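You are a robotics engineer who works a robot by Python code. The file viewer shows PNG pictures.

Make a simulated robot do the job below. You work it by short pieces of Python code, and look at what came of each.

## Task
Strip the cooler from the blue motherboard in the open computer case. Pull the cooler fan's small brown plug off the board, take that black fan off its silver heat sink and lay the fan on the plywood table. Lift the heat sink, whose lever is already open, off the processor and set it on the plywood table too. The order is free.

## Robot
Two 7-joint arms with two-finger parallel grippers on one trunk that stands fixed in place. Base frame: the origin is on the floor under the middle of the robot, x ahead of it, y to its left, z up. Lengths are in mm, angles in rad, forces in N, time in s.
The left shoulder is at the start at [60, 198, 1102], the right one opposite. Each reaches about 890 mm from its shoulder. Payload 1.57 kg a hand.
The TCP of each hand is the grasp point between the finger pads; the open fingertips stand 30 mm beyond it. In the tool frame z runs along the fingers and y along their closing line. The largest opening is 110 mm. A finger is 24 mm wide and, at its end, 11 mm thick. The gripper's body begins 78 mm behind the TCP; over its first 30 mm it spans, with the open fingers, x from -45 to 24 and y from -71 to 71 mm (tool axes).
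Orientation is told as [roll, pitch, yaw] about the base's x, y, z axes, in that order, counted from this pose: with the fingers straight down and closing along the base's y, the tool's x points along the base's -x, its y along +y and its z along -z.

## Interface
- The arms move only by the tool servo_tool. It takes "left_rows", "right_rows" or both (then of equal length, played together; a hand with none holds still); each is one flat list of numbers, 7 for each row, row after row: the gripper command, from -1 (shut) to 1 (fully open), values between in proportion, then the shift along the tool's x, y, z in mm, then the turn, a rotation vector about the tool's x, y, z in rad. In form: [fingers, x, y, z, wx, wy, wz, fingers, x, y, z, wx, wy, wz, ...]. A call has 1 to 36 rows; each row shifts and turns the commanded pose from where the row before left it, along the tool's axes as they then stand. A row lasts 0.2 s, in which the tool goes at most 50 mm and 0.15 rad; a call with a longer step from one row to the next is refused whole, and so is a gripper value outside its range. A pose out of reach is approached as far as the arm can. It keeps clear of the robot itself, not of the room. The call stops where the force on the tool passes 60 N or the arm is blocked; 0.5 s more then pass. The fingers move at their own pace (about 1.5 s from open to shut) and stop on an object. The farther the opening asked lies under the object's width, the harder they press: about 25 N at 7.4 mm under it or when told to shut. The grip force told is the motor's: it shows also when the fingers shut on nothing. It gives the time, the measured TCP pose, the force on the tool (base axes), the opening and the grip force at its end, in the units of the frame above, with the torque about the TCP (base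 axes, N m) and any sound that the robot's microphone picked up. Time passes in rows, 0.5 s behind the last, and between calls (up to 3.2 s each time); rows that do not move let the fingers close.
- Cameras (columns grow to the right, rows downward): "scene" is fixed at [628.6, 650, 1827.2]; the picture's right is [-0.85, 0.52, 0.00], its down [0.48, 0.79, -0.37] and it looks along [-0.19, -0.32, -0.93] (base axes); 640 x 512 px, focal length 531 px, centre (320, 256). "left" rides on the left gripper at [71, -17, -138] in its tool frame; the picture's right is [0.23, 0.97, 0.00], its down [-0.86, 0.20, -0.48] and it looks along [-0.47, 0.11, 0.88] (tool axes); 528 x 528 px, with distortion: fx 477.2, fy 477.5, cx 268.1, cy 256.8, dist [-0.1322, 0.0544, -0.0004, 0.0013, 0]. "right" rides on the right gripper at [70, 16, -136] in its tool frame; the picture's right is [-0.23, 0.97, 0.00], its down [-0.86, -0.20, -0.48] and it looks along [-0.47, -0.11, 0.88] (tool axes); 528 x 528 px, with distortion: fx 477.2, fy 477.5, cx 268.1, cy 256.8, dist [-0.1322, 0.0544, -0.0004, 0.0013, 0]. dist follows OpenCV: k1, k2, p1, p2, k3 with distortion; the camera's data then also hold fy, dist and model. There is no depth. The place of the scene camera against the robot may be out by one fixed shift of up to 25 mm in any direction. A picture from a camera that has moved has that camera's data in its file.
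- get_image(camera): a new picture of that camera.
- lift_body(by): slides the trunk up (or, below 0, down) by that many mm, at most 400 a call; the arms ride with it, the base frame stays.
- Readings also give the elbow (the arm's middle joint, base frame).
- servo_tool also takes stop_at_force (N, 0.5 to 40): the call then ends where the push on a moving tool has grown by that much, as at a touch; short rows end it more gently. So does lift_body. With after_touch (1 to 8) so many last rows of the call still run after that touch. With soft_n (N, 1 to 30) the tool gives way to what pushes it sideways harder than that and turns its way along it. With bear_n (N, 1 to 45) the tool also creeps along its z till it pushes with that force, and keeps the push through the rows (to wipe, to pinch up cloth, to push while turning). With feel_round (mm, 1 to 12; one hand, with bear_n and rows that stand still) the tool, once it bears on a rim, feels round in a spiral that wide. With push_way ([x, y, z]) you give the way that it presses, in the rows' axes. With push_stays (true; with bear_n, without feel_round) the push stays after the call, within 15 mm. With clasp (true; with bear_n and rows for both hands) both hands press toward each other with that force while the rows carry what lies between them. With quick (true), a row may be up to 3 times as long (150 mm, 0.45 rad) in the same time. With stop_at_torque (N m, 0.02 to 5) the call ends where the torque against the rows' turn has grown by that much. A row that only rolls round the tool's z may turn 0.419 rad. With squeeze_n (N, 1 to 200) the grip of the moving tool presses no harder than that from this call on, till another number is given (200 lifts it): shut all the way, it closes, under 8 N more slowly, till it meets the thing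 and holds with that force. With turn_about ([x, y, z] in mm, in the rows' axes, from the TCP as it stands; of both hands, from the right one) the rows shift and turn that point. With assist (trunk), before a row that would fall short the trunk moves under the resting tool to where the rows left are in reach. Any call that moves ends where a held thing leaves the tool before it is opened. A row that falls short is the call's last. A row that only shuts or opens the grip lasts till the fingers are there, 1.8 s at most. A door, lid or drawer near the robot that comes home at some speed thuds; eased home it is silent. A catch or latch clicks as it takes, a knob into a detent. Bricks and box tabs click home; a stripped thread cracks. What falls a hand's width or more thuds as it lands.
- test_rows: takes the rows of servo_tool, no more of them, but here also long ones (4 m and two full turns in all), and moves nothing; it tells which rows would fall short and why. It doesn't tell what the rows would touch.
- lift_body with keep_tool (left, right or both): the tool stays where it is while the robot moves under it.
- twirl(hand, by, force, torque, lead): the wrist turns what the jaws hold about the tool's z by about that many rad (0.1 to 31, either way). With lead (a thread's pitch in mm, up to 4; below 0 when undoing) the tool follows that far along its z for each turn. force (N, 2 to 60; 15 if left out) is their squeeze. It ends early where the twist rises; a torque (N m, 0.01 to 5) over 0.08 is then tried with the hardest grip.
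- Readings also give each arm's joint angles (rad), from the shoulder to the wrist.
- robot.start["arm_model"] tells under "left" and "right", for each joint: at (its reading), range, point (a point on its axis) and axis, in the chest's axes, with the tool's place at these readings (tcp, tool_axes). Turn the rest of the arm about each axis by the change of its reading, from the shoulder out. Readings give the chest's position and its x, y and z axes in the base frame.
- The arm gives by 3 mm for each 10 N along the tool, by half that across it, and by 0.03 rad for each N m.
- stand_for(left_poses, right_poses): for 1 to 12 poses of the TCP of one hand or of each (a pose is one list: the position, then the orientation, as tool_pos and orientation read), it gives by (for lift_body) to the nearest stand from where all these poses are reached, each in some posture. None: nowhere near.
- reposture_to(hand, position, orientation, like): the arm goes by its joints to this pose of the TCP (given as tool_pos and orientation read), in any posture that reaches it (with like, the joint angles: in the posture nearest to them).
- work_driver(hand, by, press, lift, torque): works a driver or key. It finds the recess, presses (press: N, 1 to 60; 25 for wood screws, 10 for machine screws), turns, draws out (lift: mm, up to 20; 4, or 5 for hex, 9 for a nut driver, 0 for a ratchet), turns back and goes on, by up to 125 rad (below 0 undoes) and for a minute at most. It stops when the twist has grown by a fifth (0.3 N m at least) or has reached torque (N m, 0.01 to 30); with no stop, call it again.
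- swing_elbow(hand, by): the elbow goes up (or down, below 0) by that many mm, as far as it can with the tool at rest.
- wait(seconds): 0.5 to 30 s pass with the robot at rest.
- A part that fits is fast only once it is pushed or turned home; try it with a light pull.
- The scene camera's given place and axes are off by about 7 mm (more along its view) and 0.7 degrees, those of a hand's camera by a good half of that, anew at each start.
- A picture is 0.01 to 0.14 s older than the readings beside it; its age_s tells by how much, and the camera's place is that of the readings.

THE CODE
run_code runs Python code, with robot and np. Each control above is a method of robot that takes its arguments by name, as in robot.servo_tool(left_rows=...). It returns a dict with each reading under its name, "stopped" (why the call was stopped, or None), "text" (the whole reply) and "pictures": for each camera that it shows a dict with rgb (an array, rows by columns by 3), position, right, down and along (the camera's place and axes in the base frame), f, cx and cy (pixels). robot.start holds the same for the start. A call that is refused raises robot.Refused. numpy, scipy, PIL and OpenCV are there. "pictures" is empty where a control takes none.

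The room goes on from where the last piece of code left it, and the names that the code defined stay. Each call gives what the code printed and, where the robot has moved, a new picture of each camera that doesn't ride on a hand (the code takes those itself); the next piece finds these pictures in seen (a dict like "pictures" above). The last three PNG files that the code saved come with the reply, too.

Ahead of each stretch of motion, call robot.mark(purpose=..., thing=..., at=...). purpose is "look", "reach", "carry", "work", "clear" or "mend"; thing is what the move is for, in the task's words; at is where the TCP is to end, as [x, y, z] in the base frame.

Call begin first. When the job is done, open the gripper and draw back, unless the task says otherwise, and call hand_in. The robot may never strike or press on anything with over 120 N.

Request:
begin()

```text
The code runs in /workdir/runs/start0.
t: 0.0
left_tool_pos: [281.5, 368.1, 1139.9]
left_orientation: [-0.001, -0.001, 0.0]
left_force: [-0.3, -0.3, 0.7]
left_torque: [0.02, -0.01, 0.01]
left_width: 110.0
left_gripper_force: 0.0
left_joint angles: [1.084, -0.576, 0.497, 2.053, -0.019, 1.396, -0.627]
left_elbow: [9.2, 169.9, 1408.7]
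right_tool_pos: [390.0, 28.8, 1140.7]
right_orientation: [0.001, -0.001, 0.003]
right_force: [-0.5, 0.0, -0.3]
right_torque: [0.0, 0.01, -0.01]
right_width: 110.1
right_gripper_force: 0.1
right_joint angles: [-1.03, 0.328, -0.333, 1.651, -0.162, 1.41, 0.744]
right_elbow: [136.7, -196.6, 1401.5]
trunk travel left (down, up): [-550.0, 40.0]
chest position: [0.3, 1.6, 1102.3]
chest axes: [[1.0, 0.0004, -0.0007], [-0.0004, 1.0, -0.0006], [0.0007, 0.0006, 1.0]]
at 0 s; pictures: scene
```

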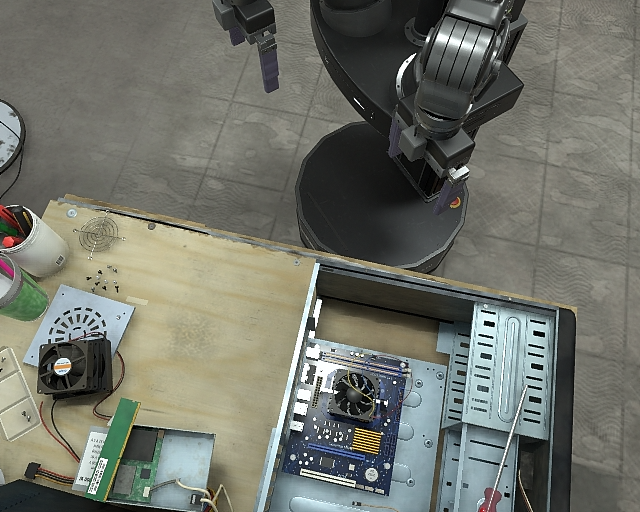

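```python
from PIL import Image
import cv2, json
print(robot.start.keys())
print(robot.start['arm_model'])
def save(p,name,scale=1,crop=None):
    im=Image.fromarray(p['rgb'] if isinstance(p,dict) else p)
    if crop: im=im.crop(crop)
    if scale!=1: im=im.resize((int(im.width*scale),int(im.height*scale)),Image.BICUBIC)
    im.save(name)
s=robot.get_image(camera='scene'); print(s['text'])
S0=s['pictures']['scene']
print({k:v for k,v in S0.items() if k!='rgb'})
L0=robot.get_image(camera='left')['pictures']['left']
R0=robot.get_image(camera='right')['pictures']['right']
print({k:v for k,v in L0.items() if k!='rgb'})
print({k:v for k,v in R0.items() if k!='rgb'})
save(S0,'s.png',5,(270,320,450,512))
save(L0,'l.png',1.5);save(R0,'r.png',1.5)
```

```text
dict_keys(['stopped', 'text', 't', 'left_tool_pos', 'left_orientation', 'left_force', 'left_torque', 'left_width', 'left_gripper_force', 'left_joint angles', 'left_elbow', 'right_tool_pos', 'right_orientation', 'right_force', 'right_torque', 'right_width', 'right_gripper_force', 'right_joint angles', 'right_elbow', 'trunk travel left (down, up)', 'chest position', 'chest axes', 'pictures', 'arm_model'])
{'left': {'at': [1.08315, -0.57631, 0.49724, 2.05338, -0.01868, 1.39644, -0.62657], 'range': [[-2.25147, 2.25147], [-1.46608, 2.05949], [-2.56563, 2.56563], [0.03491, 2.56563], [-2.86234, 2.86234], [-1.41372, 1.41372], [-3.00197, 3.00197]], 'point': [[59.3, 142.9, -150.2], [59.2, 197.8, 0.4], [35.5, 182.5, 88.4], [8.0, 167.3, 304.7], [98.2, 233.4, 321.8], [279.9, 365.0, 282.5], [279.9, 365.1, 212.5]], 'axis': [[-0.0007, 0.3423, 0.9396], [-0.8834, 0.4402, -0.161], [0.256, 0.1653, -0.9525], [-0.5891, 0.8079, -0.0181], [-0.7977, -0.5778, 0.1725], [-0.5866, 0.8099, 0.0002], [-0.0006, -0.0007, 1.0]], 'slides': [False, False, False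, False, False, False, False], 'tcp': [280.0, 365.2, 39.5], 'tool_axes': [[-1.0, -0.0003, -0.0006], [-0.0003, 1.0, 0.0007], [0.0006, 0.0007, -1.0]]}, 'right': {'at': [-1.02992, 0.32742, -0.33388, 1.65195, -0.16197, 1.40988, 0.74403], 'range': [[-2.25147, 2.25147], [-1.46608, 2.05949], [-2.56563, 2.56563], [0.03491, 2.56563], [-2.86234, 2.86234], [-1.41372, 1.41372], [-3.00197, 3.00197]], 'point': [[59.3, -144.0, -150.4], [59.2, -199.1, 0.2], [74.4, -205.2, 91.1], [136.7, -195.5, 300.4], [222.6, -124.2, 318.5], [388.0, 28.3, 282.4], [388.1, 28.3, 212.4]], 'axis': [[0.0007, 0.3435, -0.9392], [-0.8574, 0.4836, 0.1762], [0.1649, -0.0664, 0.9841], [-0.6503, 0.7429, 0.159], [0.7258, 0.6693, -0.1588], [-0.6779, 0.7351, -0.0002], [0.0011, 0.0008, -1.0]], 'slides': [False, False, False, False, False, False, False], 'tcp': [388.3, 28.5, 39.4], 'tool_axes': [[-1.0, -0.0009, -0.0011], [-0.0009, 1.0, 0.0008], [0.0011, 0.0008, -1.0]]}}
taken
{'position': array([ 628.6,  650. , 1827.2]), 'right': array([-0.8535,  0.5211,  0.    ]), 'down': array([ 0.4839,  0.7926, -0.371 ]), 'along': array([-0.1933, -0.3166, -0.9286]), 'f': 530.6, 'cx': 320.0, 'cy': 256.0, 'age_s': 0.07}
{'position': array([ 210.5,  349.3, 1278.9]), 'right': array([-0.2283,  0.9736,  0.0012]), 'down': array([0.8554, 0.2   , 0.4779]), 'along': array([ 0.465 ,  0.1101, -0.8784]), 'f': 477.2, 'cx': 268.1, 'cy': 256.8, 'fy': 477.5, 'dist': array([-0.1322,  0.0544, -0.0004,  0.0013,  0.    ]), 'model': 'radial', 'age_s': 0.097}
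{'position': array([ 319. ,   46. , 1276.1]), 'right': array([ 2.253e-01,  9.743e-01, -1.000e-04]), 'down': array([ 0.855 , -0.1976,  0.4795]), 'along': array([ 0.4672, -0.1082, -0.8776]), 'f': 477.2, 'cx': 268.1, 'cy': 256.8, 'fy': 477.5, 'dist': array([-0.1322,  0.0544, -0.0004,  0.0013,  0.    ]), 'model': 'radial', 'age_s': 0.094}
at 0 s; pictures: s.png, l.png, r.png
```

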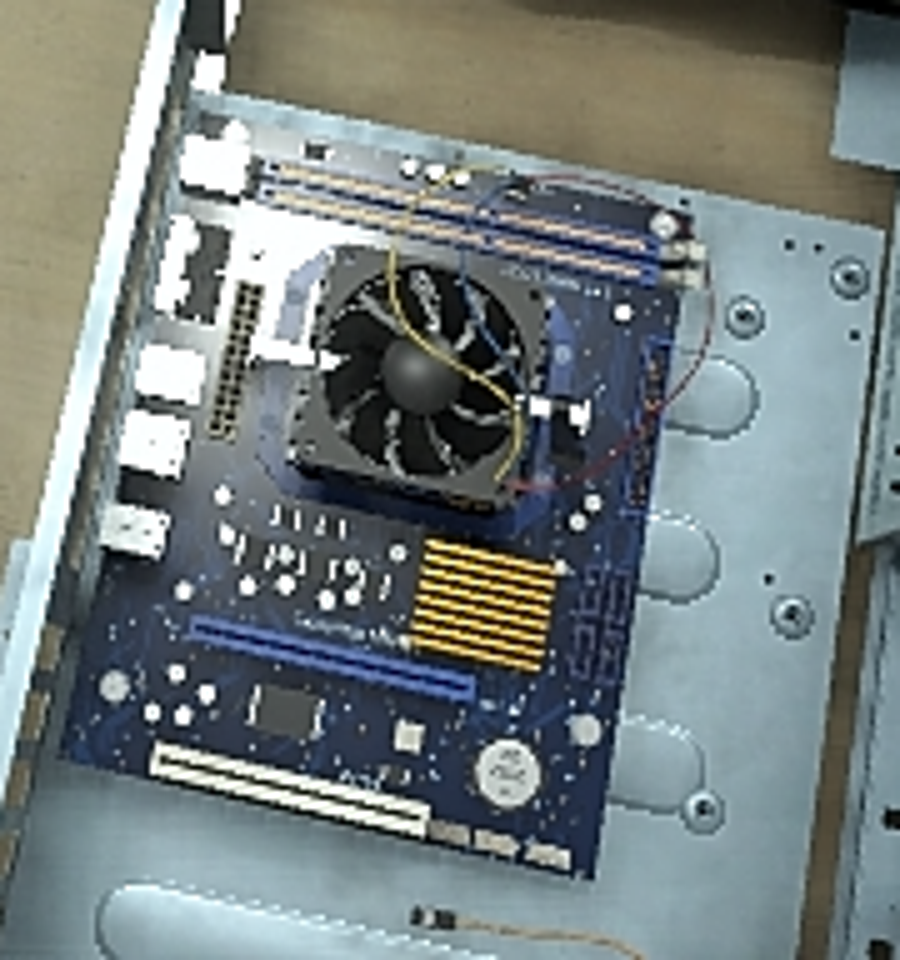

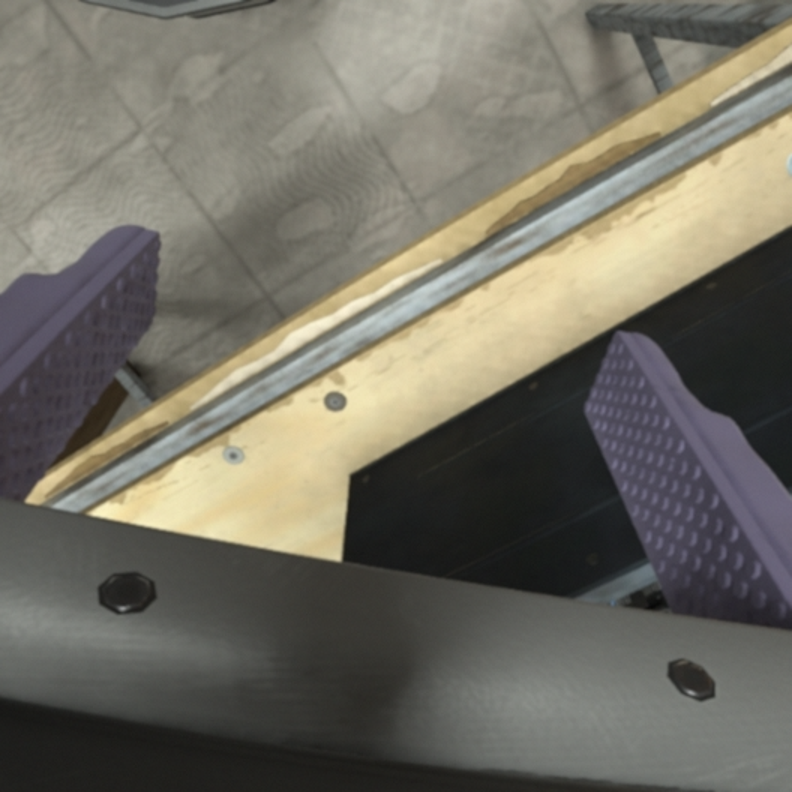

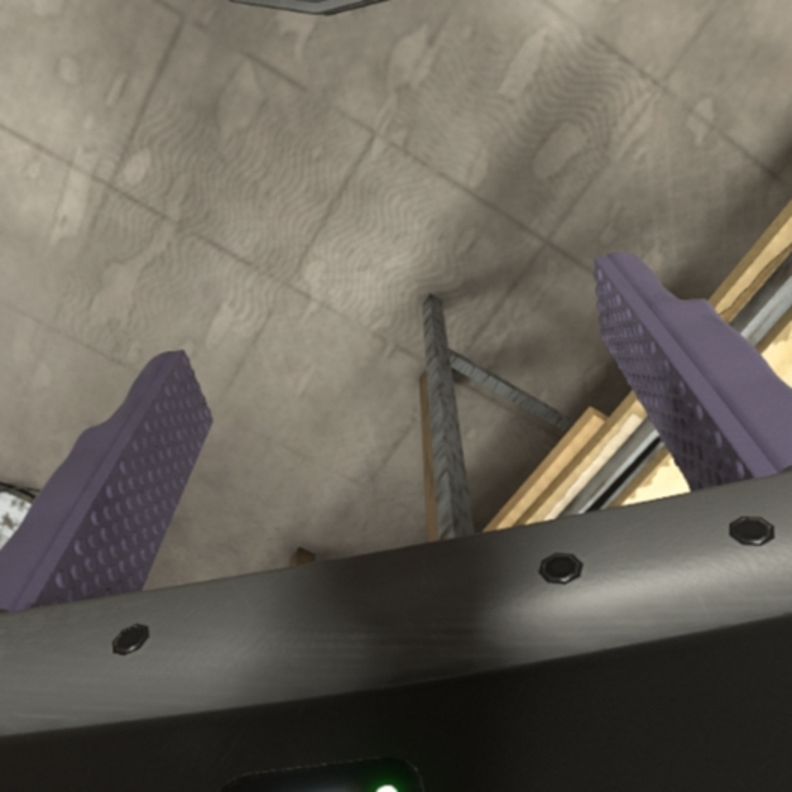

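```python
from scipy.spatial.transform import Rotation as Rot
def ray(p,u,v):
    if 'dist' in p:
        K=np.array([[p['f'],0,p['cx']],[0,p['fy'],p['cy']],[0,0,1]])
        x,y=cv2.undistortPointsIter(np.array([[[u,v]]],float),K,np.array(p['dist']),None,None,(3,100,1e-9))[0,0]
    else:
        x=(u-p['cx'])/p['f'];y=(v-p['cy'])/p['f']
    d=x*np.array(p['right'])+y*np.array(p['down'])+np.array(p['along'])
    return np.array(p['position'],float),d/np.linalg.norm(d)
def onz(p,u,v,z):
    o,d=ray(p,u,v);return o+d*(z-o[2])/d[2]
def proj(p,P):
    q=np.array(P,float)-p['position']
    z=q@p['along'];x=q@p['right']/z;y=q@p['down']/z
    if 'dist' in p:
        k1,k2,p1,p2,k3=p['dist'];r2=x*x+y*y;k=1+k1*r2+k2*r2*r2+k3*r2**3
        x,y=x*k+2*p1*x*y+p2*(r2+2*x*x),y*k+p1*(r2+2*y*y)+2*p2*x*y
    return np.array([p['f']*x+p['cx'],p.get('fy',p['f'])*y+p['cy']]).T
def tri(obs):
    A=np.zeros((3,3));b=np.zeros(3)
    for p,u,v in obs:
        o,d=ray(p,u,v);M=np.eye(3)-np.outer(d,d);A+=M;b+=M@o
    P=np.linalg.solve(A,b)
    return P,[np.round(proj(p,P)-[u,v],1) for p,u,v in obs]
def avg(cam,n=8):
    ps=[robot.get_image(camera=cam)['pictures'][cam] for _ in range(n)]
    p=dict(ps[-1]);p['rgb']=np.mean([q['rgb'].astype(float) for q in ps],0).round().astype(np.uint8);return p
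S0=avg('scene')
save(S0,'s.png',3,(0,170,340,512))
save(S0,'s2.png',3,(260,200,600,512))
save(S0,'s3.png',10,(320,340,420,440))
print(robot.get_image(camera='scene'))
```

```text
{'stopped': None, 'text': 'taken', 'taken': '', 'pictures': {'scene': {'position': array([ 628.6,  650. , 1827.2]), 'right': array([-0.8535,  0.5211,  0.    ]), 'down': array([ 0.4839,  0.7926, -0.371 ]), 'along': array([-0.1933, -0.3166, -0.9286]), 'f': 530.6, 'cx': 320.0, 'cy': 256.0, 'age_s': 0.07, 'rgb': array([[[112, 109, 102],
        [111, 110, 102],
        [106, 107,  99],
        ...,
        [108, 105,  98],
        [117, 115, 107],
        [128, 126, 119]],

       [[105, 102,  96],
        [107, 106,  99],
        [108, 108, 101],
        ...,
        [112, 110, 102],
        [122, 121, 112],
        [128, 126, 118]],

       [[109, 108, 100],
        [108, 107,  99],
        [107, 106,  99],
        ...,
        [115, 113, 105],
        [124, 122, 113],
        [128, 125, 116]],

       ...,

       [[ 31,  40,  44],
        [ 32,  41,  44],
        [ 28,  38,  40],
        ...,
        [117, 114, 105],
        [117, 114, 105],
        [115, 111, 103]],

       [[ 17,  26,  30],
        [ 16,  26,  28],
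        [ 36,  45,  46],
        ...,
        [119, 115, 106],
        [119, 116, 107],
        [119, 116, 107]],

       [[ 18,  29,  32],
        [ 29,  38,  40],
        [ 36,  44,  46],
        ...,
        [112, 109, 100],
        [116, 113, 103],
        [116, 113, 104]]], shape=(512, 640, 3), dtype=uint8)}}}
at 0 s; pictures: s.png, s2.png, s3.png
```

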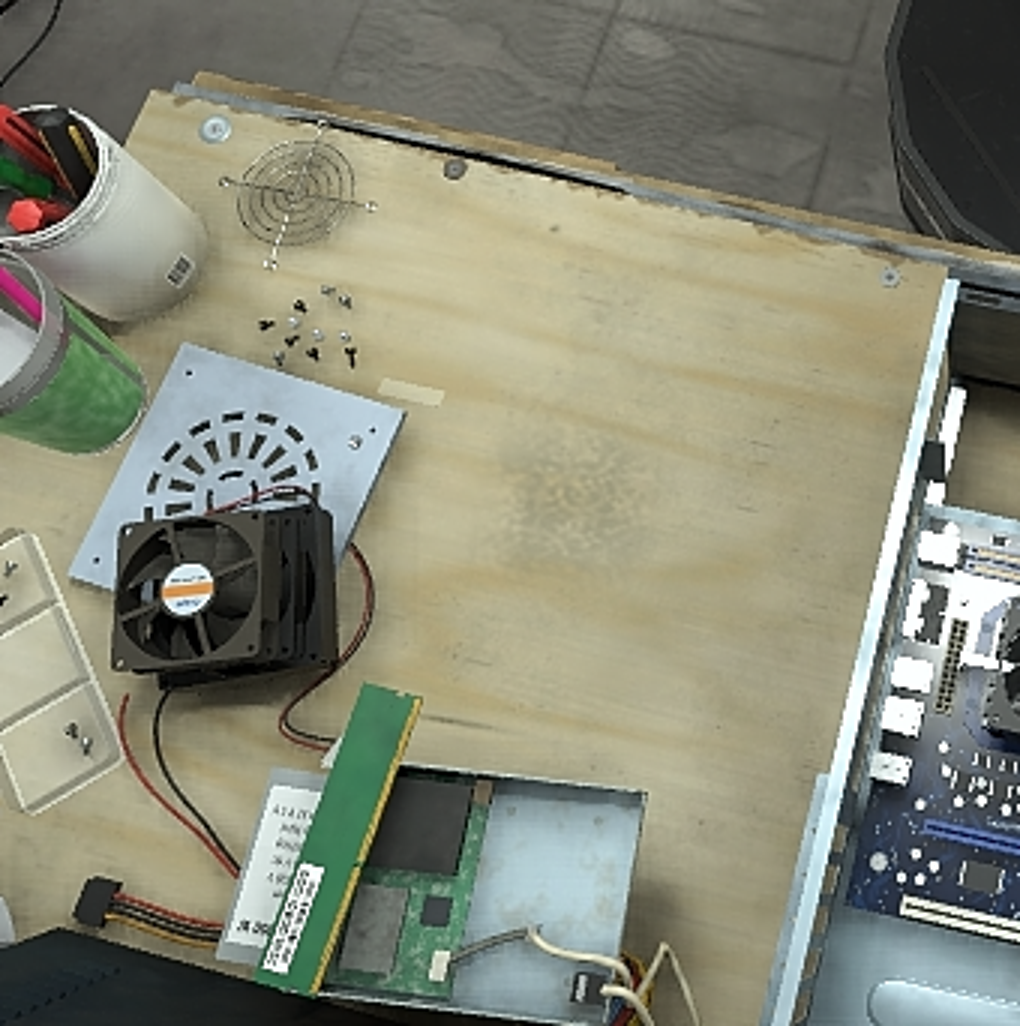

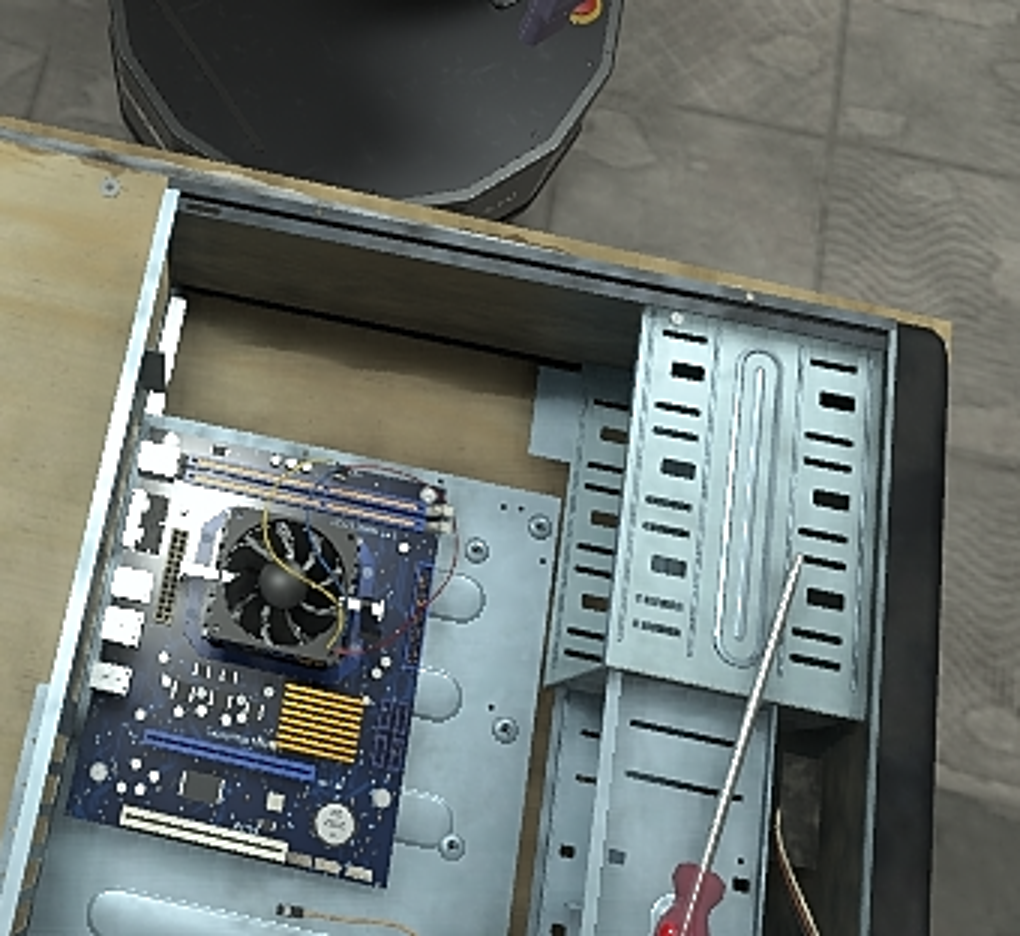

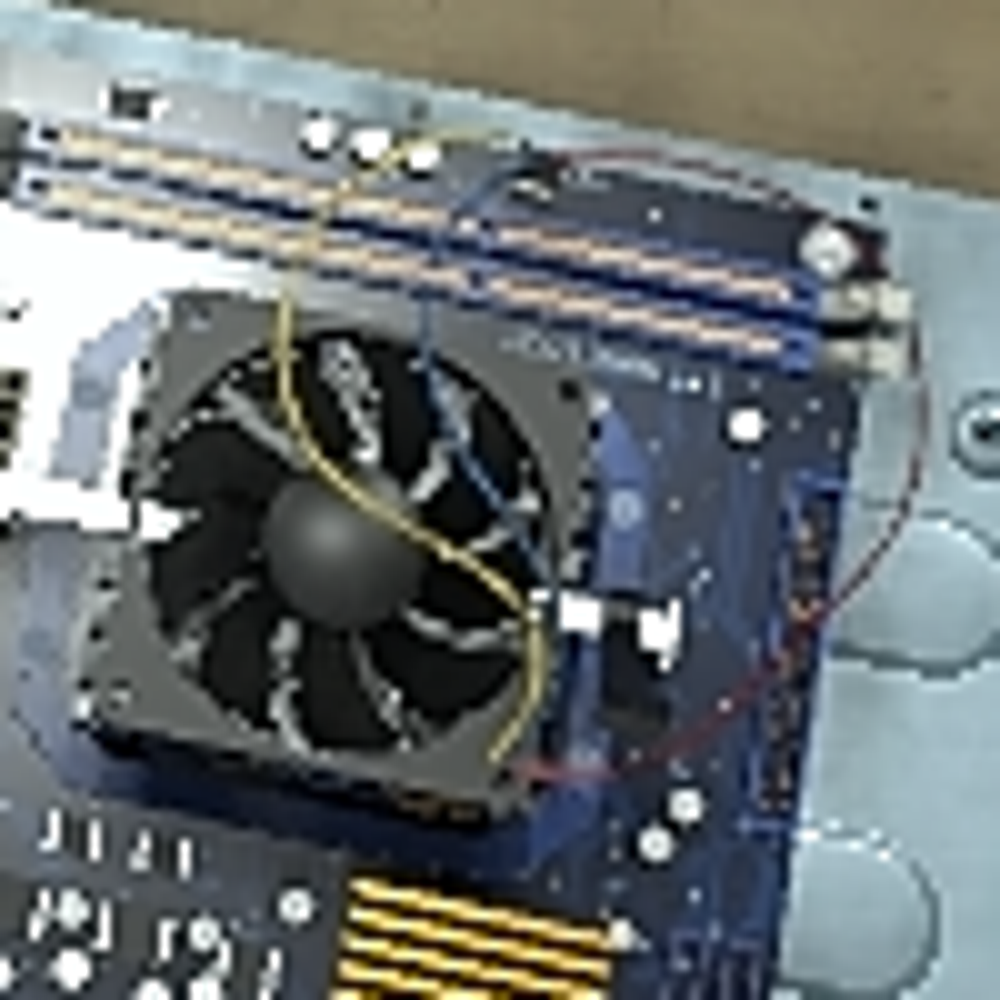

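```python
np.set_printoptions(precision=1,suppress=True)
print(tri([(S0,577.3,307.7),(L0,26/1.5,497/1.5)]))
print(tri([(S0,296.7,262.3),(L0,799/1.5,162/1.5)]))
for z in (720,750,780,800):
    print(z,'edge scene',onz(S0,66,194,z),onz(S0,577,307,z),'left',onz(L0,50/1.5,470/1.5,z),onz(L0,790/1.5,20/1.5,z))
    print('  fan',onz(S0,353.5,394.5,z+70),'plug',onz(S0,373,357,z+25), 'case corner bottom',onz(L0,350/1.5,474/1.5,z))
```

```text
(array([ 241.2,  508.9, 1273.2]), [array([ -42.1, -130.2]), array([33169.9, 12232.9])])
(array([ 364.1,  419. , 1094. ]), [array([ 92.7, -32.1]), array([-200.8,  260.3])])
720 edge scene [ 827.1 -173.8  720. ] [-14.6 663.8 720. ] left [678.  103.1 720. ] [146.7 625.5 720. ]
  fan [506.3 572.3 790. ] plug [426.7 526.9 745. ] case corner bottom [611.8 392.8 720. ]
750 edge scene [ 821.7 -151.5  750. ] [  2.8 663.4 750. ] left [652.9 116.3 750. ] [150.1 610.7 750. ]
  fan [509.9 574.6 820. ] plug [432.3 530.3 775. ] case corner bottom [590.2 390.5 750. ]
780 edge scene [ 816.4 -129.2  780. ] [ 20.2 663.  780. ] left [627.8 129.5 780. ] [153.5 595.9 780. ]
  fan [513.4 576.8 850. ] plug [437.9 533.7 805. ] case corner bottom [568.7 388.2 780. ]
800 edge scene [ 812.8 -114.3  800. ] [ 31.8 662.8 800. ] left [611.1 138.4 800. ] [155.8 586.  800. ]
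  fan [515.8 578.3 870. ] plug [441.6 536.  825. ] case corner bottom [554.3 386.6 800. ]
at 0 s; pictures: none, as the robot has not moved
```

```python
P,e=tri([(S0,296.7,262.3),(L0,233/1.5,455/1.5)]);print(P,e)
for z in (650,680,700,720):
    print(z,'edge scene',onz(S0,66,194,z),onz(S0,577,307,z),'left',onz(L0,50/1.5,470/1.5,z),onz(L0,790/1.5,20/1.5,z),'right',onz(R0,635/1.5,392/1.5,z),onz(R0,790/1.5,203/1.5,z))
    print(onz(S0,296.7,262.3,z),onz(L0,233/1.5,455/1.5,z),onz(L0,335/1.5,401/1.5,z),onz(L0,350/1.5,474/1.5,z),onz(S0,260+172/3,200+285/3,z))
```

```text
[481.3 311.9 899.8] [array([-3.6, -3.7]), array([10.1, -1.8])]
650 edge scene [ 839.7 -225.9  650. ] [-55.3 664.6 650. ] left [736.5  72.3 650. ] [138.7 660.1 650. ] right [713.2 197.2 650. ] [548.1 354.1 650. ]
[439.2 233.5 650. ] [667.  271.8 650. ] [576.7 366.  650. ] [662.  398.3 650. ] [439.6 328.6 650. ]
680 edge scene [ 834.3 -203.6  680. ] [-37.9 664.3 680. ] left [711.4  85.5 680. ] [142.1 645.3 680. ] right [694.3 190.  680. ] [537.1 339.3 680. ]
[444.1 244.2 680. ] [645.2 275.5 680. ] [559.2 365.2 680. ] [640.5 396.  680. ] [444.4 336.8 680. ]
700 edge scene [ 830.7 -188.7  700. ] [-26.2 664.  700. ] left [694.7  94.3 700. ] [144.4 635.4 700. ] right [681.7 185.1 700. ] [529.8 329.5 700. ]
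[447.3 251.2 700. ] [630.7 277.9 700. ] [547.6 364.7 700. ] [626.1 394.4 700. ] [447.7 342.3 700. ]
720 edge scene [ 827.1 -173.8  720. ] [-14.6 663.8 720. ] left [678.  103.1 720. ] [146.7 625.5 720. ] right [669.1 180.3 720. ] [522.5 319.7 720. ]
[450.5 258.3 720. ] [616.2 280.4 720. ] [535.9 364.1 720. ] [611.8 392.8 720. ] [450.9 347.7 720. ]
at 0 s; pictures: none, as the robot has not moved
```

```python
def ortho(p,z,x0,x1,y0,y1,res=1,grid=50,frame=None):
    # picture: right = +a (x), up = +b (y); frame=(origin2d, angle)
    xs=np.arange(x0,x1,res);ys=np.arange(y1,y0,-res)
    X,Y=np.meshgrid(xs,ys)
    if frame is not None:
        o,a=frame;X,Y=o[0]+X*np.cos(a)-Y*np.sin(a),o[1]+X*np.sin(a)+Y*np.cos(a)
    uv=proj(p,np.stack([X.ravel(),Y.ravel(),np.full(X.size,z)],1)).astype(np.float32)
    im=cv2.remap(p['rgb'],uv[:,0].reshape(X.shape),uv[:,1].reshape(X.shape),cv2.INTER_CUBIC)
    if grid:
        ov=im.copy()
        for g in np.arange(np.ceil(x0/grid)*grid,x1,grid):
            u=int(round((g-x0)/res));cv2.line(ov,(u,0),(u,im.shape[0]),(0,255,0),1)
        for g in np.arange(np.ceil(y0/grid)*grid,y1,grid):
            v=int(round((y1-g)/res));cv2.line(ov,(0,v),(im.shape[1],v),(0,255,0),1)
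        im=cv2.addWeighted(im,.75,ov,.25,0)
        for g in np.arange(np.ceil(x0/grid)*grid,x1,grid):
            cv2.putText(im,str(int(g)),(int((g-x0)/res)+2,12),0,.4,(255,0,255),1)
        for g in np.arange(np.ceil(y0/grid)*grid,y1,grid):
            cv2.putText(im,str(int(g)),(2,int((y1-g)/res)-2),0,.4,(255,0,255),1)
    return im
save(np.hstack([ortho(S0,860,100,850,-100,800,1),ortho(L0,860,100,850,-100,800,1)]),'o.png')
for z in (840,860,880,900):
    print(z,'edge scene',onz(S0,66,194,z),onz(S0,577,307,z),'left',onz(L0,50/1.5,470/1.5,z),onz(L0,790/1.5,20/1.5,z),'right',onz(R0,635/1.5,392/1.5,z),onz(R0,790/1.5,203/1.5,z))
```

```text
840 edge scene [805.6 -84.5 840. ] [ 55.1 662.3 840. ] left [577.6 156.  840. ] [160.4 566.2 840. ] right [593.6 151.3 840. ] [478.6 260.6 840. ]
860 edge scene [802.  -69.6 860. ] [ 66.7 662.  860. ] left [560.9 164.8 860. ] [162.7 556.3 860. ] right [581.  146.5 860. ] [471.2 250.8 860. ]
880 edge scene [798.4 -54.8 880. ] [ 78.3 661.8 880. ] left [544.1 173.6 880. ] [165.  546.4 880. ] right [568.4 141.7 880. ] [463.9 240.9 880. ]
900 edge scene [794.9 -39.9 900. ] [ 89.9 661.5 900. ] left [527.4 182.4 900. ] [167.2 536.6 900. ] right [555.8 136.8 900. ] [456.6 231.1 900. ]
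at 0 s; pictures: o.png
```

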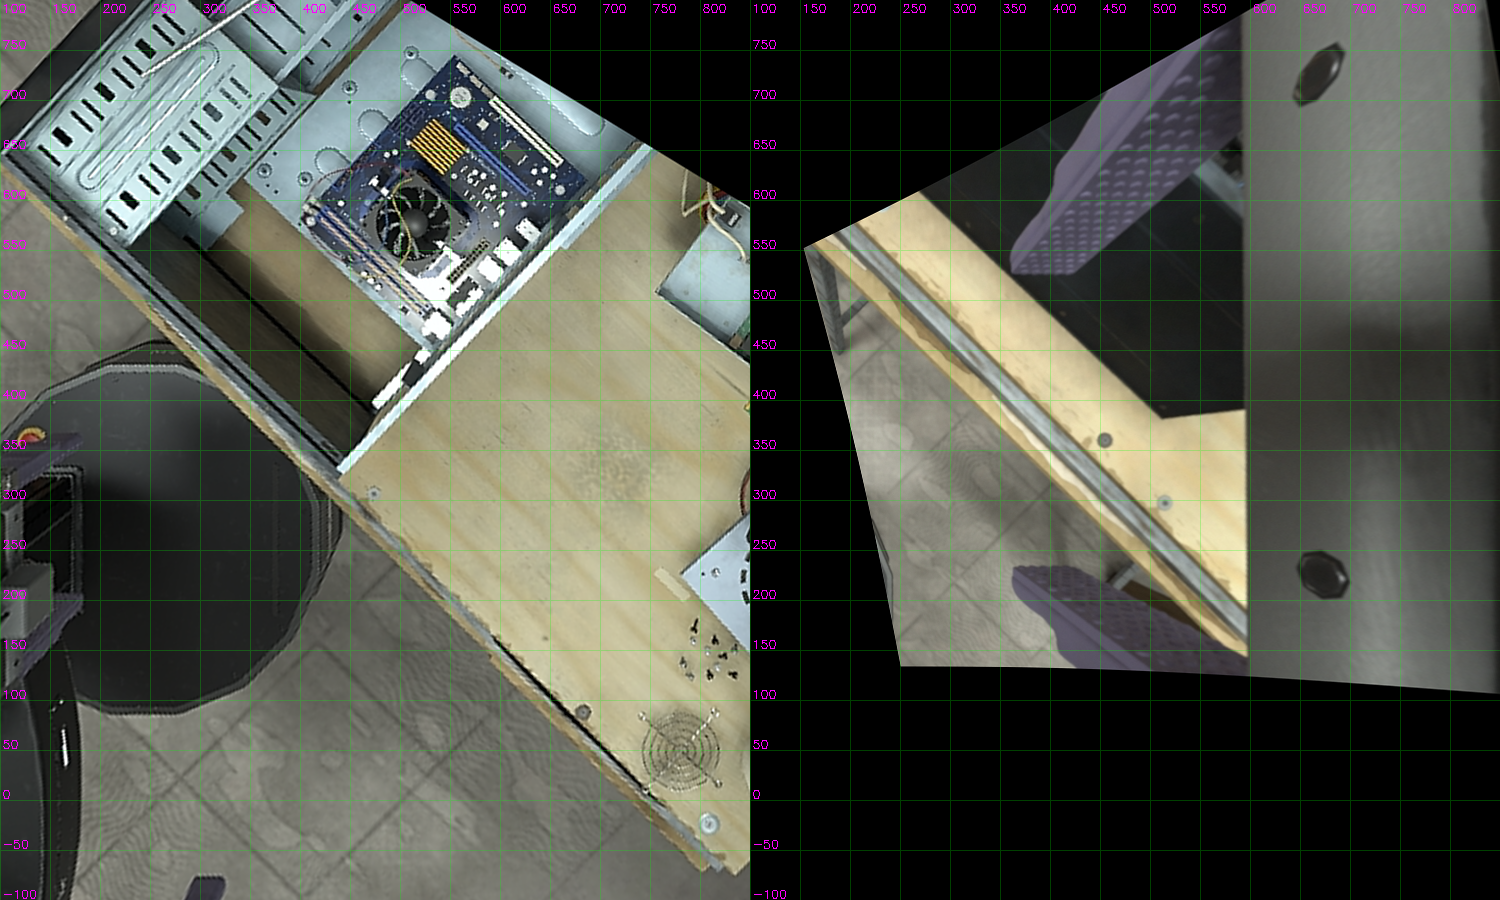

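```python
R00=np.diag([-1.,1,-1])
def RM(o): return Rot.from_euler('xyz',o).as_matrix()@R00
st=dict(robot.start); G={'left':1.0}
def gw(w): return float(np.clip(w/55-1,-1,1))
def show(r):
    print('t',r['t'],'stopped',r['stopped'],'pos',r['left_tool_pos'],'ori',r['left_orientation'],'F',r['left_force'],'T',r['left_torque'],'w',r['left_width'],'gf',r['left_gripper_force'],'q',r['left_joint angles'],'chest',r['chest position'])
    ex={k:v for k,v in r.items() if k not in robot.start}
    if ex: print(ex)
def mkrows(poses,p0=None,R0_=None):
    p=np.array(st['left_tool_pos'],float) if p0 is None else p0
    R=RM(st['left_orientation']) if R0_ is None else R0_
    rows=[]
    for g,q,Q in poses:
        d=R.T@(np.array(q)-p);w=Rot.from_matrix(R.T@Q).as_rotvec()
        rows+=[float(g)]+[float(x) for x in d]+[float(x) for x in w]
        p=np.array(q,float);R=Q
    return rows
def plan(pts,ori=None,g=None,n=8,ease=True,gspan=(0,0.01),rspan=(0,1),blend=30):
    p0=np.array(st['left_tool_pos'],float);Ra=RM(st['left_orientation'])
    Rb=Ra if ori is None else RM(ori)
    pts=np.atleast_2d(np.array(pts,float));P=[p0]+list(pts)
    C=[P[0]]
    for i in range(1,len(P)-1):
        a=P[i-1]-P[i];b=P[i+1]-P[i];r=min(blend,.5*np.linalg.norm(a),.5*np.linalg.norm(b))
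        A=P[i]+a/np.linalg.norm(a)*r;B=P[i]+b/np.linalg.norm(b)*r
        for t in np.linspace(0,1,12):C.append((1-t)**2*A+2*t*(1-t)*P[i]+t*t*B)
    C.append(P[-1]);C=np.array(C)
    s=np.r_[0,np.cumsum(np.linalg.norm(np.diff(C,axis=0),axis=1)+1e-9)];s/=s[-1]
    w=Rot.from_matrix(Ra.T@Rb).as_rotvec();g0=G['left'];g1=g0 if g is None else g
    out=[]
    for i in range(1,n+1):
        t=i/n;u=(1-np.cos(np.pi*t))/2 if ease else t
        q=np.array([np.interp(u,s,C[:,k]) for k in range(3)])
        ur=np.clip((u-rspan[0])/(rspan[1]-rspan[0]),0,1);ug=np.clip((t-gspan[0])/(gspan[1]-gspan[0]),0,1)
        out.append((g0+(g1-g0)*ug,q,Ra@Rot.from_rotvec(w*ur).as_matrix()))
    return mkrows(out)
def run(rows,**k):
    global st
    r=robot.servo_tool(left_rows=rows,**k);st=r;G['left']=rows[-7];show(r);return r
YAW=np.radians(45.6)
rows=plan([[400,475,1140]],[0,0,YAW],n=9)
print(robot.test_rows(left_rows=rows)['text'])
robot.mark(purpose='reach',thing="cooler fan's small brown plug",at=[475,545,930])
r=run(rows)
print(r['text'])
L1=avg('left');save(L1,'l.png',2)
```

```text
every row is in reach
t 3.3 stopped None pos [399.7, 473.2, 1141.4] ori [-0.007, -0.012, 0.796] F [0.2, -0.1, 0.1] T [-0.01, -0.04, -0.01] w 110.0 gf 0.1 q [2.19, -0.318, 1.436, 1.518, 0.059, 1.414, 0.073] chest [0.7, 2.0, 1102.8]
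{"left joints allow a turn about the tool's z of": [0.0, 0.0]}
t: 3.3
left_tool_pos: [399.7, 473.2, 1141.4]
left_orientation: [-0.007, -0.012, 0.796]
left_force: [0.2, -0.1, 0.1]
left_torque: [-0.01, -0.04, -0.01]
left_width: 110.0
left_gripper_force: 0.1
left_joint angles: [2.19, -0.318, 1.436, 1.518, 0.059, 1.414, 0.073]
left_elbow: [142.2, 249.7, 1396.0]
right_tool_pos: [390.3, 29.0, 1140.6]
right_orientation: [0.0, 0.001, 0.003]
right_force: [0.1, 0.3, -1.2]
right_torque: [0.02, 0.0, 0.0]
right_width: 110.1
right_gripper_force: 0.1
right_joint angles: [-1.03, 0.328, -0.333, 1.653, -0.162, 1.408, 0.744]
right_elbow: [138.9, -194.7, 1401.4]
left joints allow a turn about the tool's z of: [0.0, 0.0]
trunk travel left (down, up): [-550.0, 40.0]
chest position: [0.7, 2.0, 1102.8]
chest axes: [[1.0, 0.0, -0.0011], [0.0, 1.0, -0.001], [0.0011, 0.001, 1.0]]
at 3 s; pictures: scene, l.png
```

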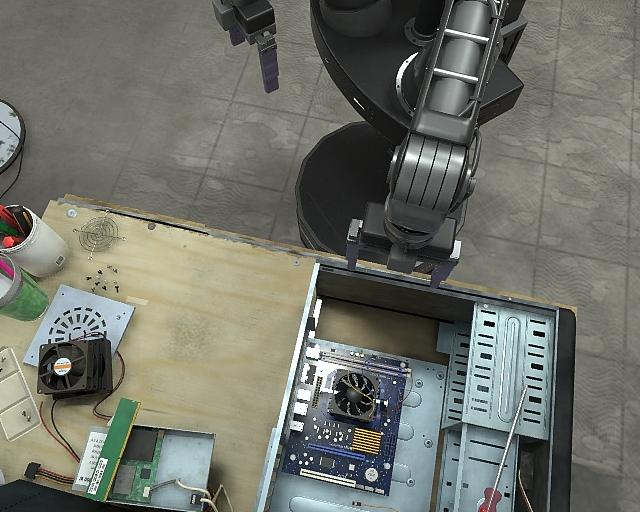

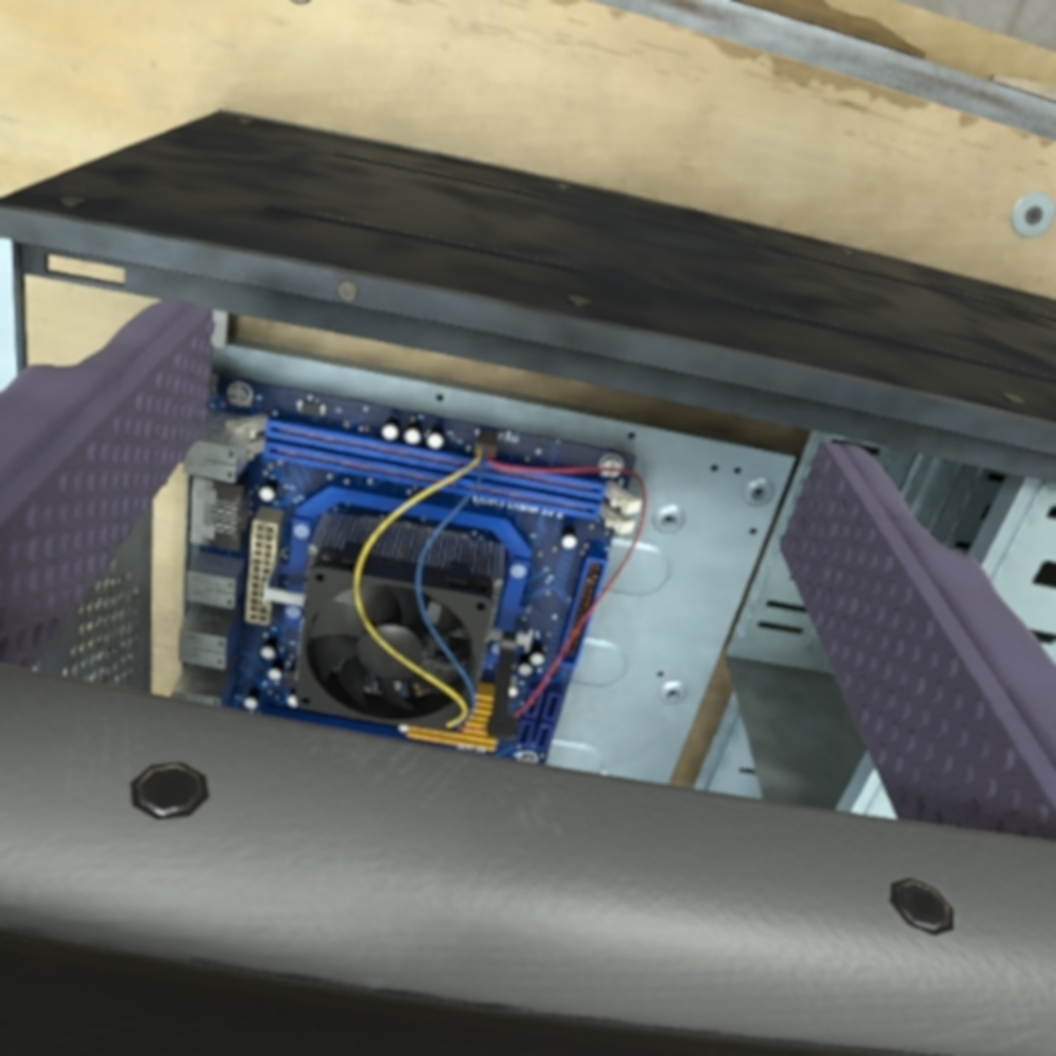

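```python
def gam(p,g=0.6):
    a=p['rgb'] if isinstance(p,dict) else p
    return (255*(a/255.)**g).astype(np.uint8)
save(gam(L1,.7),'l.png',5,(110,190,340,400))
def sc(x,y,scale,x0=0,y0=0): return ((x+.5)/scale-.5+x0,(y+.5)/scale-.5+y0)
for nm,a,b in [('cap1',(318,133),(390,432)),('cap3',(423,155),(435,440)),('cap r',(745,425),(569,541)),('screw',(826,248),(611,465)),('hole',(869,204),(632,435)),('hole2',(419,110),(440,397)),('plug',(535,160),(486,456))]:
    print(nm,tri([(S0,*sc(*a,10,320,340)),(L1,*sc(*b,2))]))
print('case corner',tri([(L0,*sc(350,474,1.5)),(L1,*sc(221,110,2))]))
print('dark screw',tri([(L0,*sc(335,401,1.5)),(L1,*sc(301,-8,2))]))
print('case top',tri([(S0,*sc(170,190,3,260,200)),(L1,*sc(-5,203,2))]))
print({k:v for k,v in L1.items() if k!='rgb'})
```

```text
cap1 (array([492.1, 518.4, 929.4]), [array([-3.2, -1.1]), array([6.8, 2.2])])
cap3 (array([478.9, 531. , 928.2]), [array([-3.1, -0.9]), array([6.7, 1.9])])
cap r (array([457.1, 598.5, 928.2]), [array([-2.3, -0.2]), array([4.5, 0.8])])
screw (array([426.2, 580.8, 917.3]), [array([-2.1, -0.1]), array([4.2, 0.7])])
hole (array([413.4, 577.6, 907.1]), [array([-2.1, -0.1]), array([4.3, 0.7])])
hole2 (array([472.2, 521.7, 910.4]), [array([-3.1, -0.9]), array([6.6, 2. ])])
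plug (array([463.7, 543.7, 935.4]), [array([-2.4, -0.5]), array([5. , 1.2])])
case corner (array([487.1, 378.5, 893.8]), [array([-0.6,  0.2]), array([0.8, 0.5])])
dark screw (array([437.2, 360. , 888.8]), [array([ 0.7, -0.1]), array([-0.7, -0.5])])
case top (array([ 483. ,  388.6, 1068.5]), [array([-4.1, -4.5]), array([19.2, 12.8])])
{'position': array([ 361. ,  410.4, 1279.2]), 'right': array([-0.9,  0.5, -0. ]), 'down': array([0.4, 0.7, 0.5]), 'along': array([ 0.3,  0.4, -0.9]), 'f': 477.2, 'cx': 268.1, 'cy': 256.8, 'fy': 477.5, 'dist': array([-0.1,  0.1, -0. ,  0. ,  0. ]), 'model': 'radial', 'age_s': 0.08}
at 3 s; pictures: l.png
```

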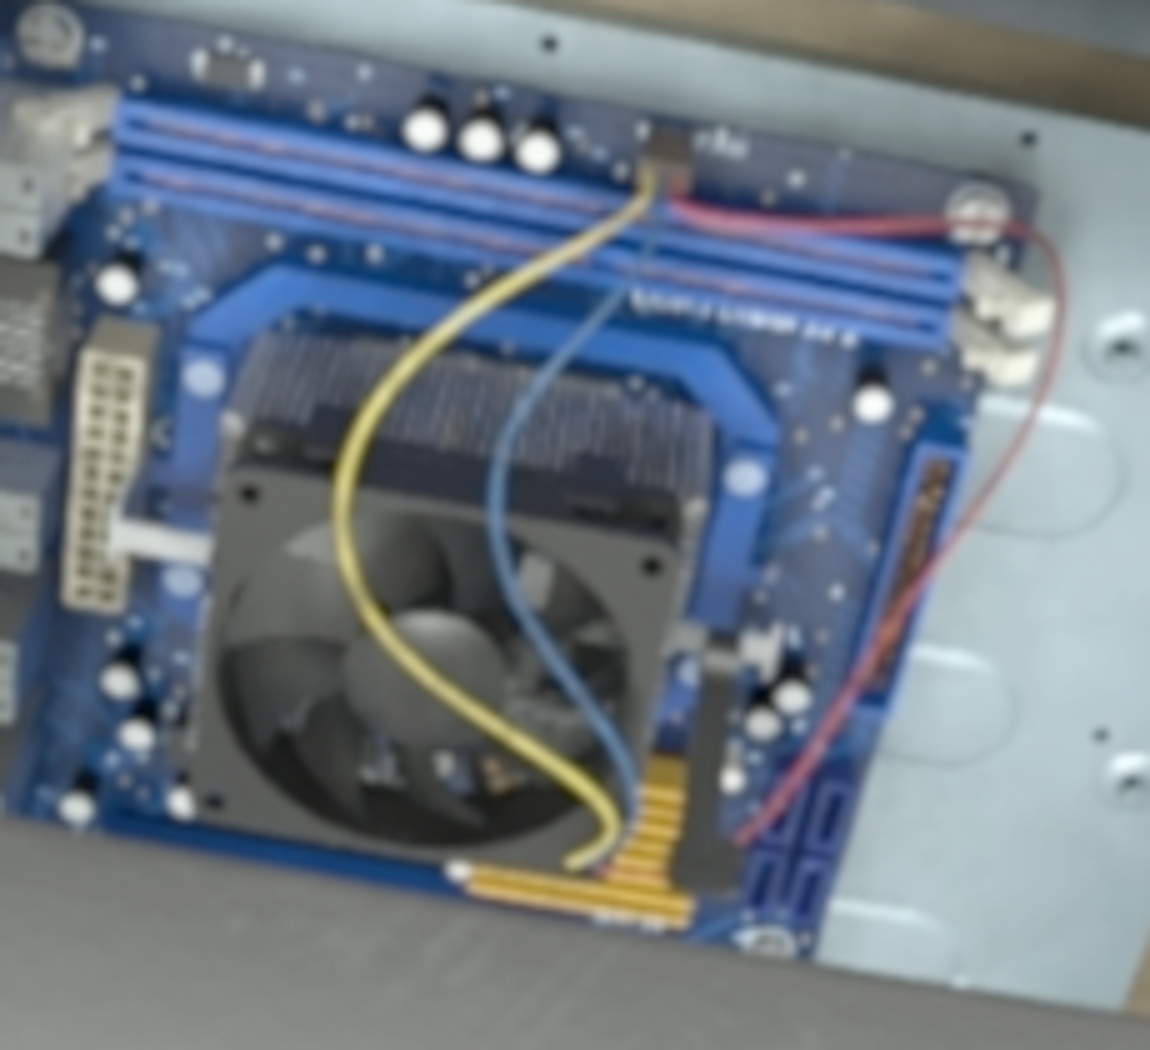

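```python
def ab(P,y=None):
    y=YAW if y is None else y
    P=np.array(P,float);return np.array([P[0]*np.cos(y)+P[1]*np.sin(y),-P[0]*np.sin(y)+P[1]*np.cos(y),P[2]])
def xy(a,b,z,y=None):
    y=YAW if y is None else y
    return np.array([a*np.cos(y)-b*np.sin(y),a*np.sin(y)+b*np.cos(y),z])
print('tcp',ab(st['left_tool_pos']),'cam',ab(L1['position']))
for nm,uv,z in [('wall bottom',(221,110),890),('wall bottom',(1050,297),890),('rim outer',(0,203),1068),('rim outer',(1050,425),1068),('rim inner',(20,240),1068),('rim inner',(800,412),1068),('rim inner2',(235,314),1055),('rim inner2',(810,428),1055),('plug top',(486,452),928),('plug top',(486,452),935)]:
    print(nm,ab(onz(L1,*sc(*uv,2),z)))
for z in (960,970,980):
    print(z,[ab(onz(L1,*sc(*uv,5,110,190),z)) for uv in [(249,493),(652,566),(213,802)]])
S1=avg('scene')
save(gam(S1),'s.png',6,(320,150,490,320))
save(ortho(L1,910,640,860,-80,160,.25,20,((0,0),YAW)),'o.png')
```

```text
tcp [ 617.7   45.5 1141.4] cam [ 545.8   29.2 1279.2]
wall bottom [611.7 -84.9 890. ]
wall bottom [604.1 265.5 890. ]
rim outer [ 611.5  -81.2 1068. ]
rim outer [ 607.   172.9 1068. ]
rim inner [ 619.1  -76.6 1068. ]
rim inner [ 619.1  110.1 1068. ]
rim inner2 [ 630.9  -28.7 1055. ]
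rim inner2 [ 627.2  119.2 1055. ]
plug top [714.6  45.1 928. ]
plug top [711.2  44.8 935. ]
960 [array([769. , -10.5, 960. ]), array([767.5,  55.5, 960. ]), array([835.2,  -9.4, 960. ])]
970 [array([762. ,  -9.3, 970. ]), array([760.5,  54.7, 970. ]), array([826.2,  -8.2, 970. ])]
980 [array([755.,  -8., 980.]), array([753.6,  53.9, 980. ]), array([817.1,  -7. , 980. ])]
at 3 s; pictures: s.png, o.png
```

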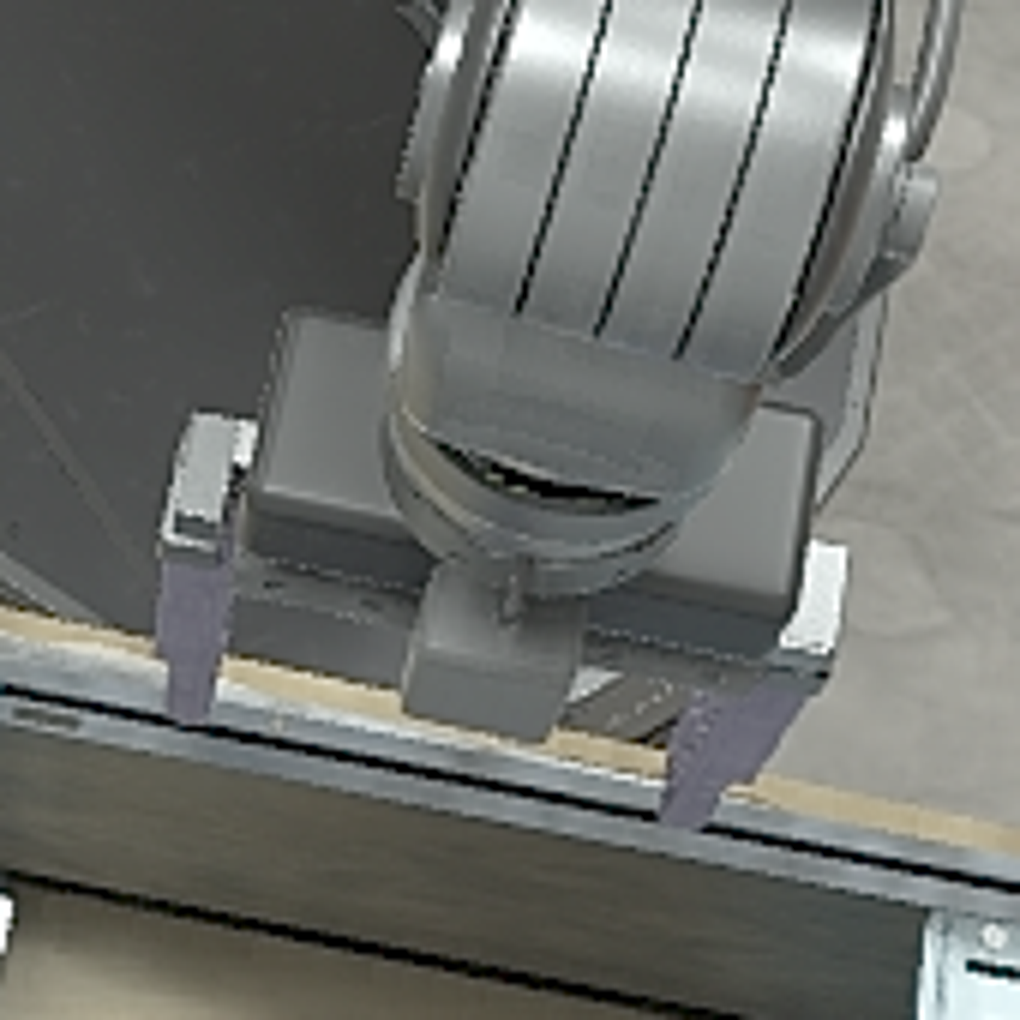

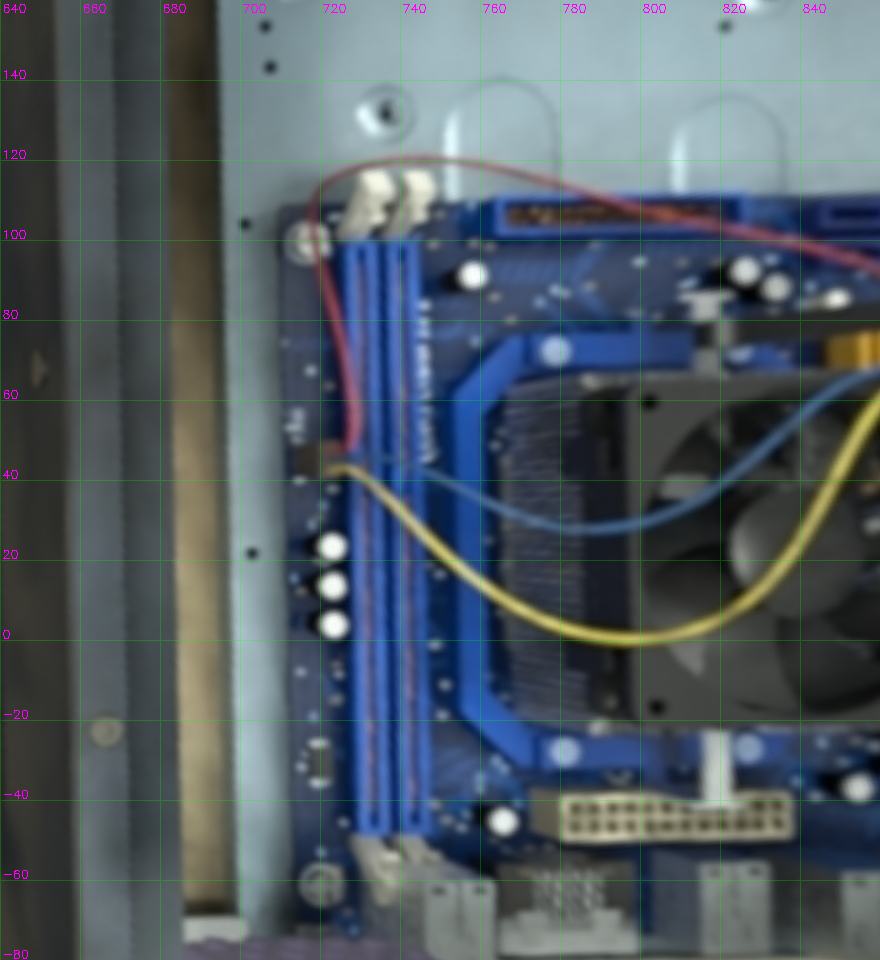

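```python
rows=plan([xy(700,45,1135),xy(714,45,1060)],[0,0,YAW],n=8,blend=50)
print(robot.test_rows(left_rows=rows)['text'])
r=run(rows)
L2=avg('left');save(L2,'l.png',2)
```

```text
left hand would fall short: row 1, 2, 3, 4, 5, 6, 7 (row 1: joint 6 at its end (1 is at the shoulder); short by 6.0 mm and 0.017 rad; another posture of the arm reaches the last pose; with assist the robot looks for a place from which the rows are in reach)
t 4.4 stopped None pos [398.6, 471.9, 1142.6] ori [-0.004, -0.015, 0.797] F [-0.4, -0.1, 0.1] T [-0.03, 0.02, 0.0] w 110.0 gf 0.0 q [2.155, -0.297, 1.424, 1.524, 0.031, 1.414, 0.093] chest [0.6, 2.0, 1102.0]
{'left hand out of reach, approached as far as the arm can': 'row 1 (row 1: joint 6 at its end (1 is at the shoulder); short by 7.0 mm and 0.017 rad)', "left joints allow a turn about the tool's z of": [3.142, -2.967]}
at 4 s; pictures: scene, l.png
```

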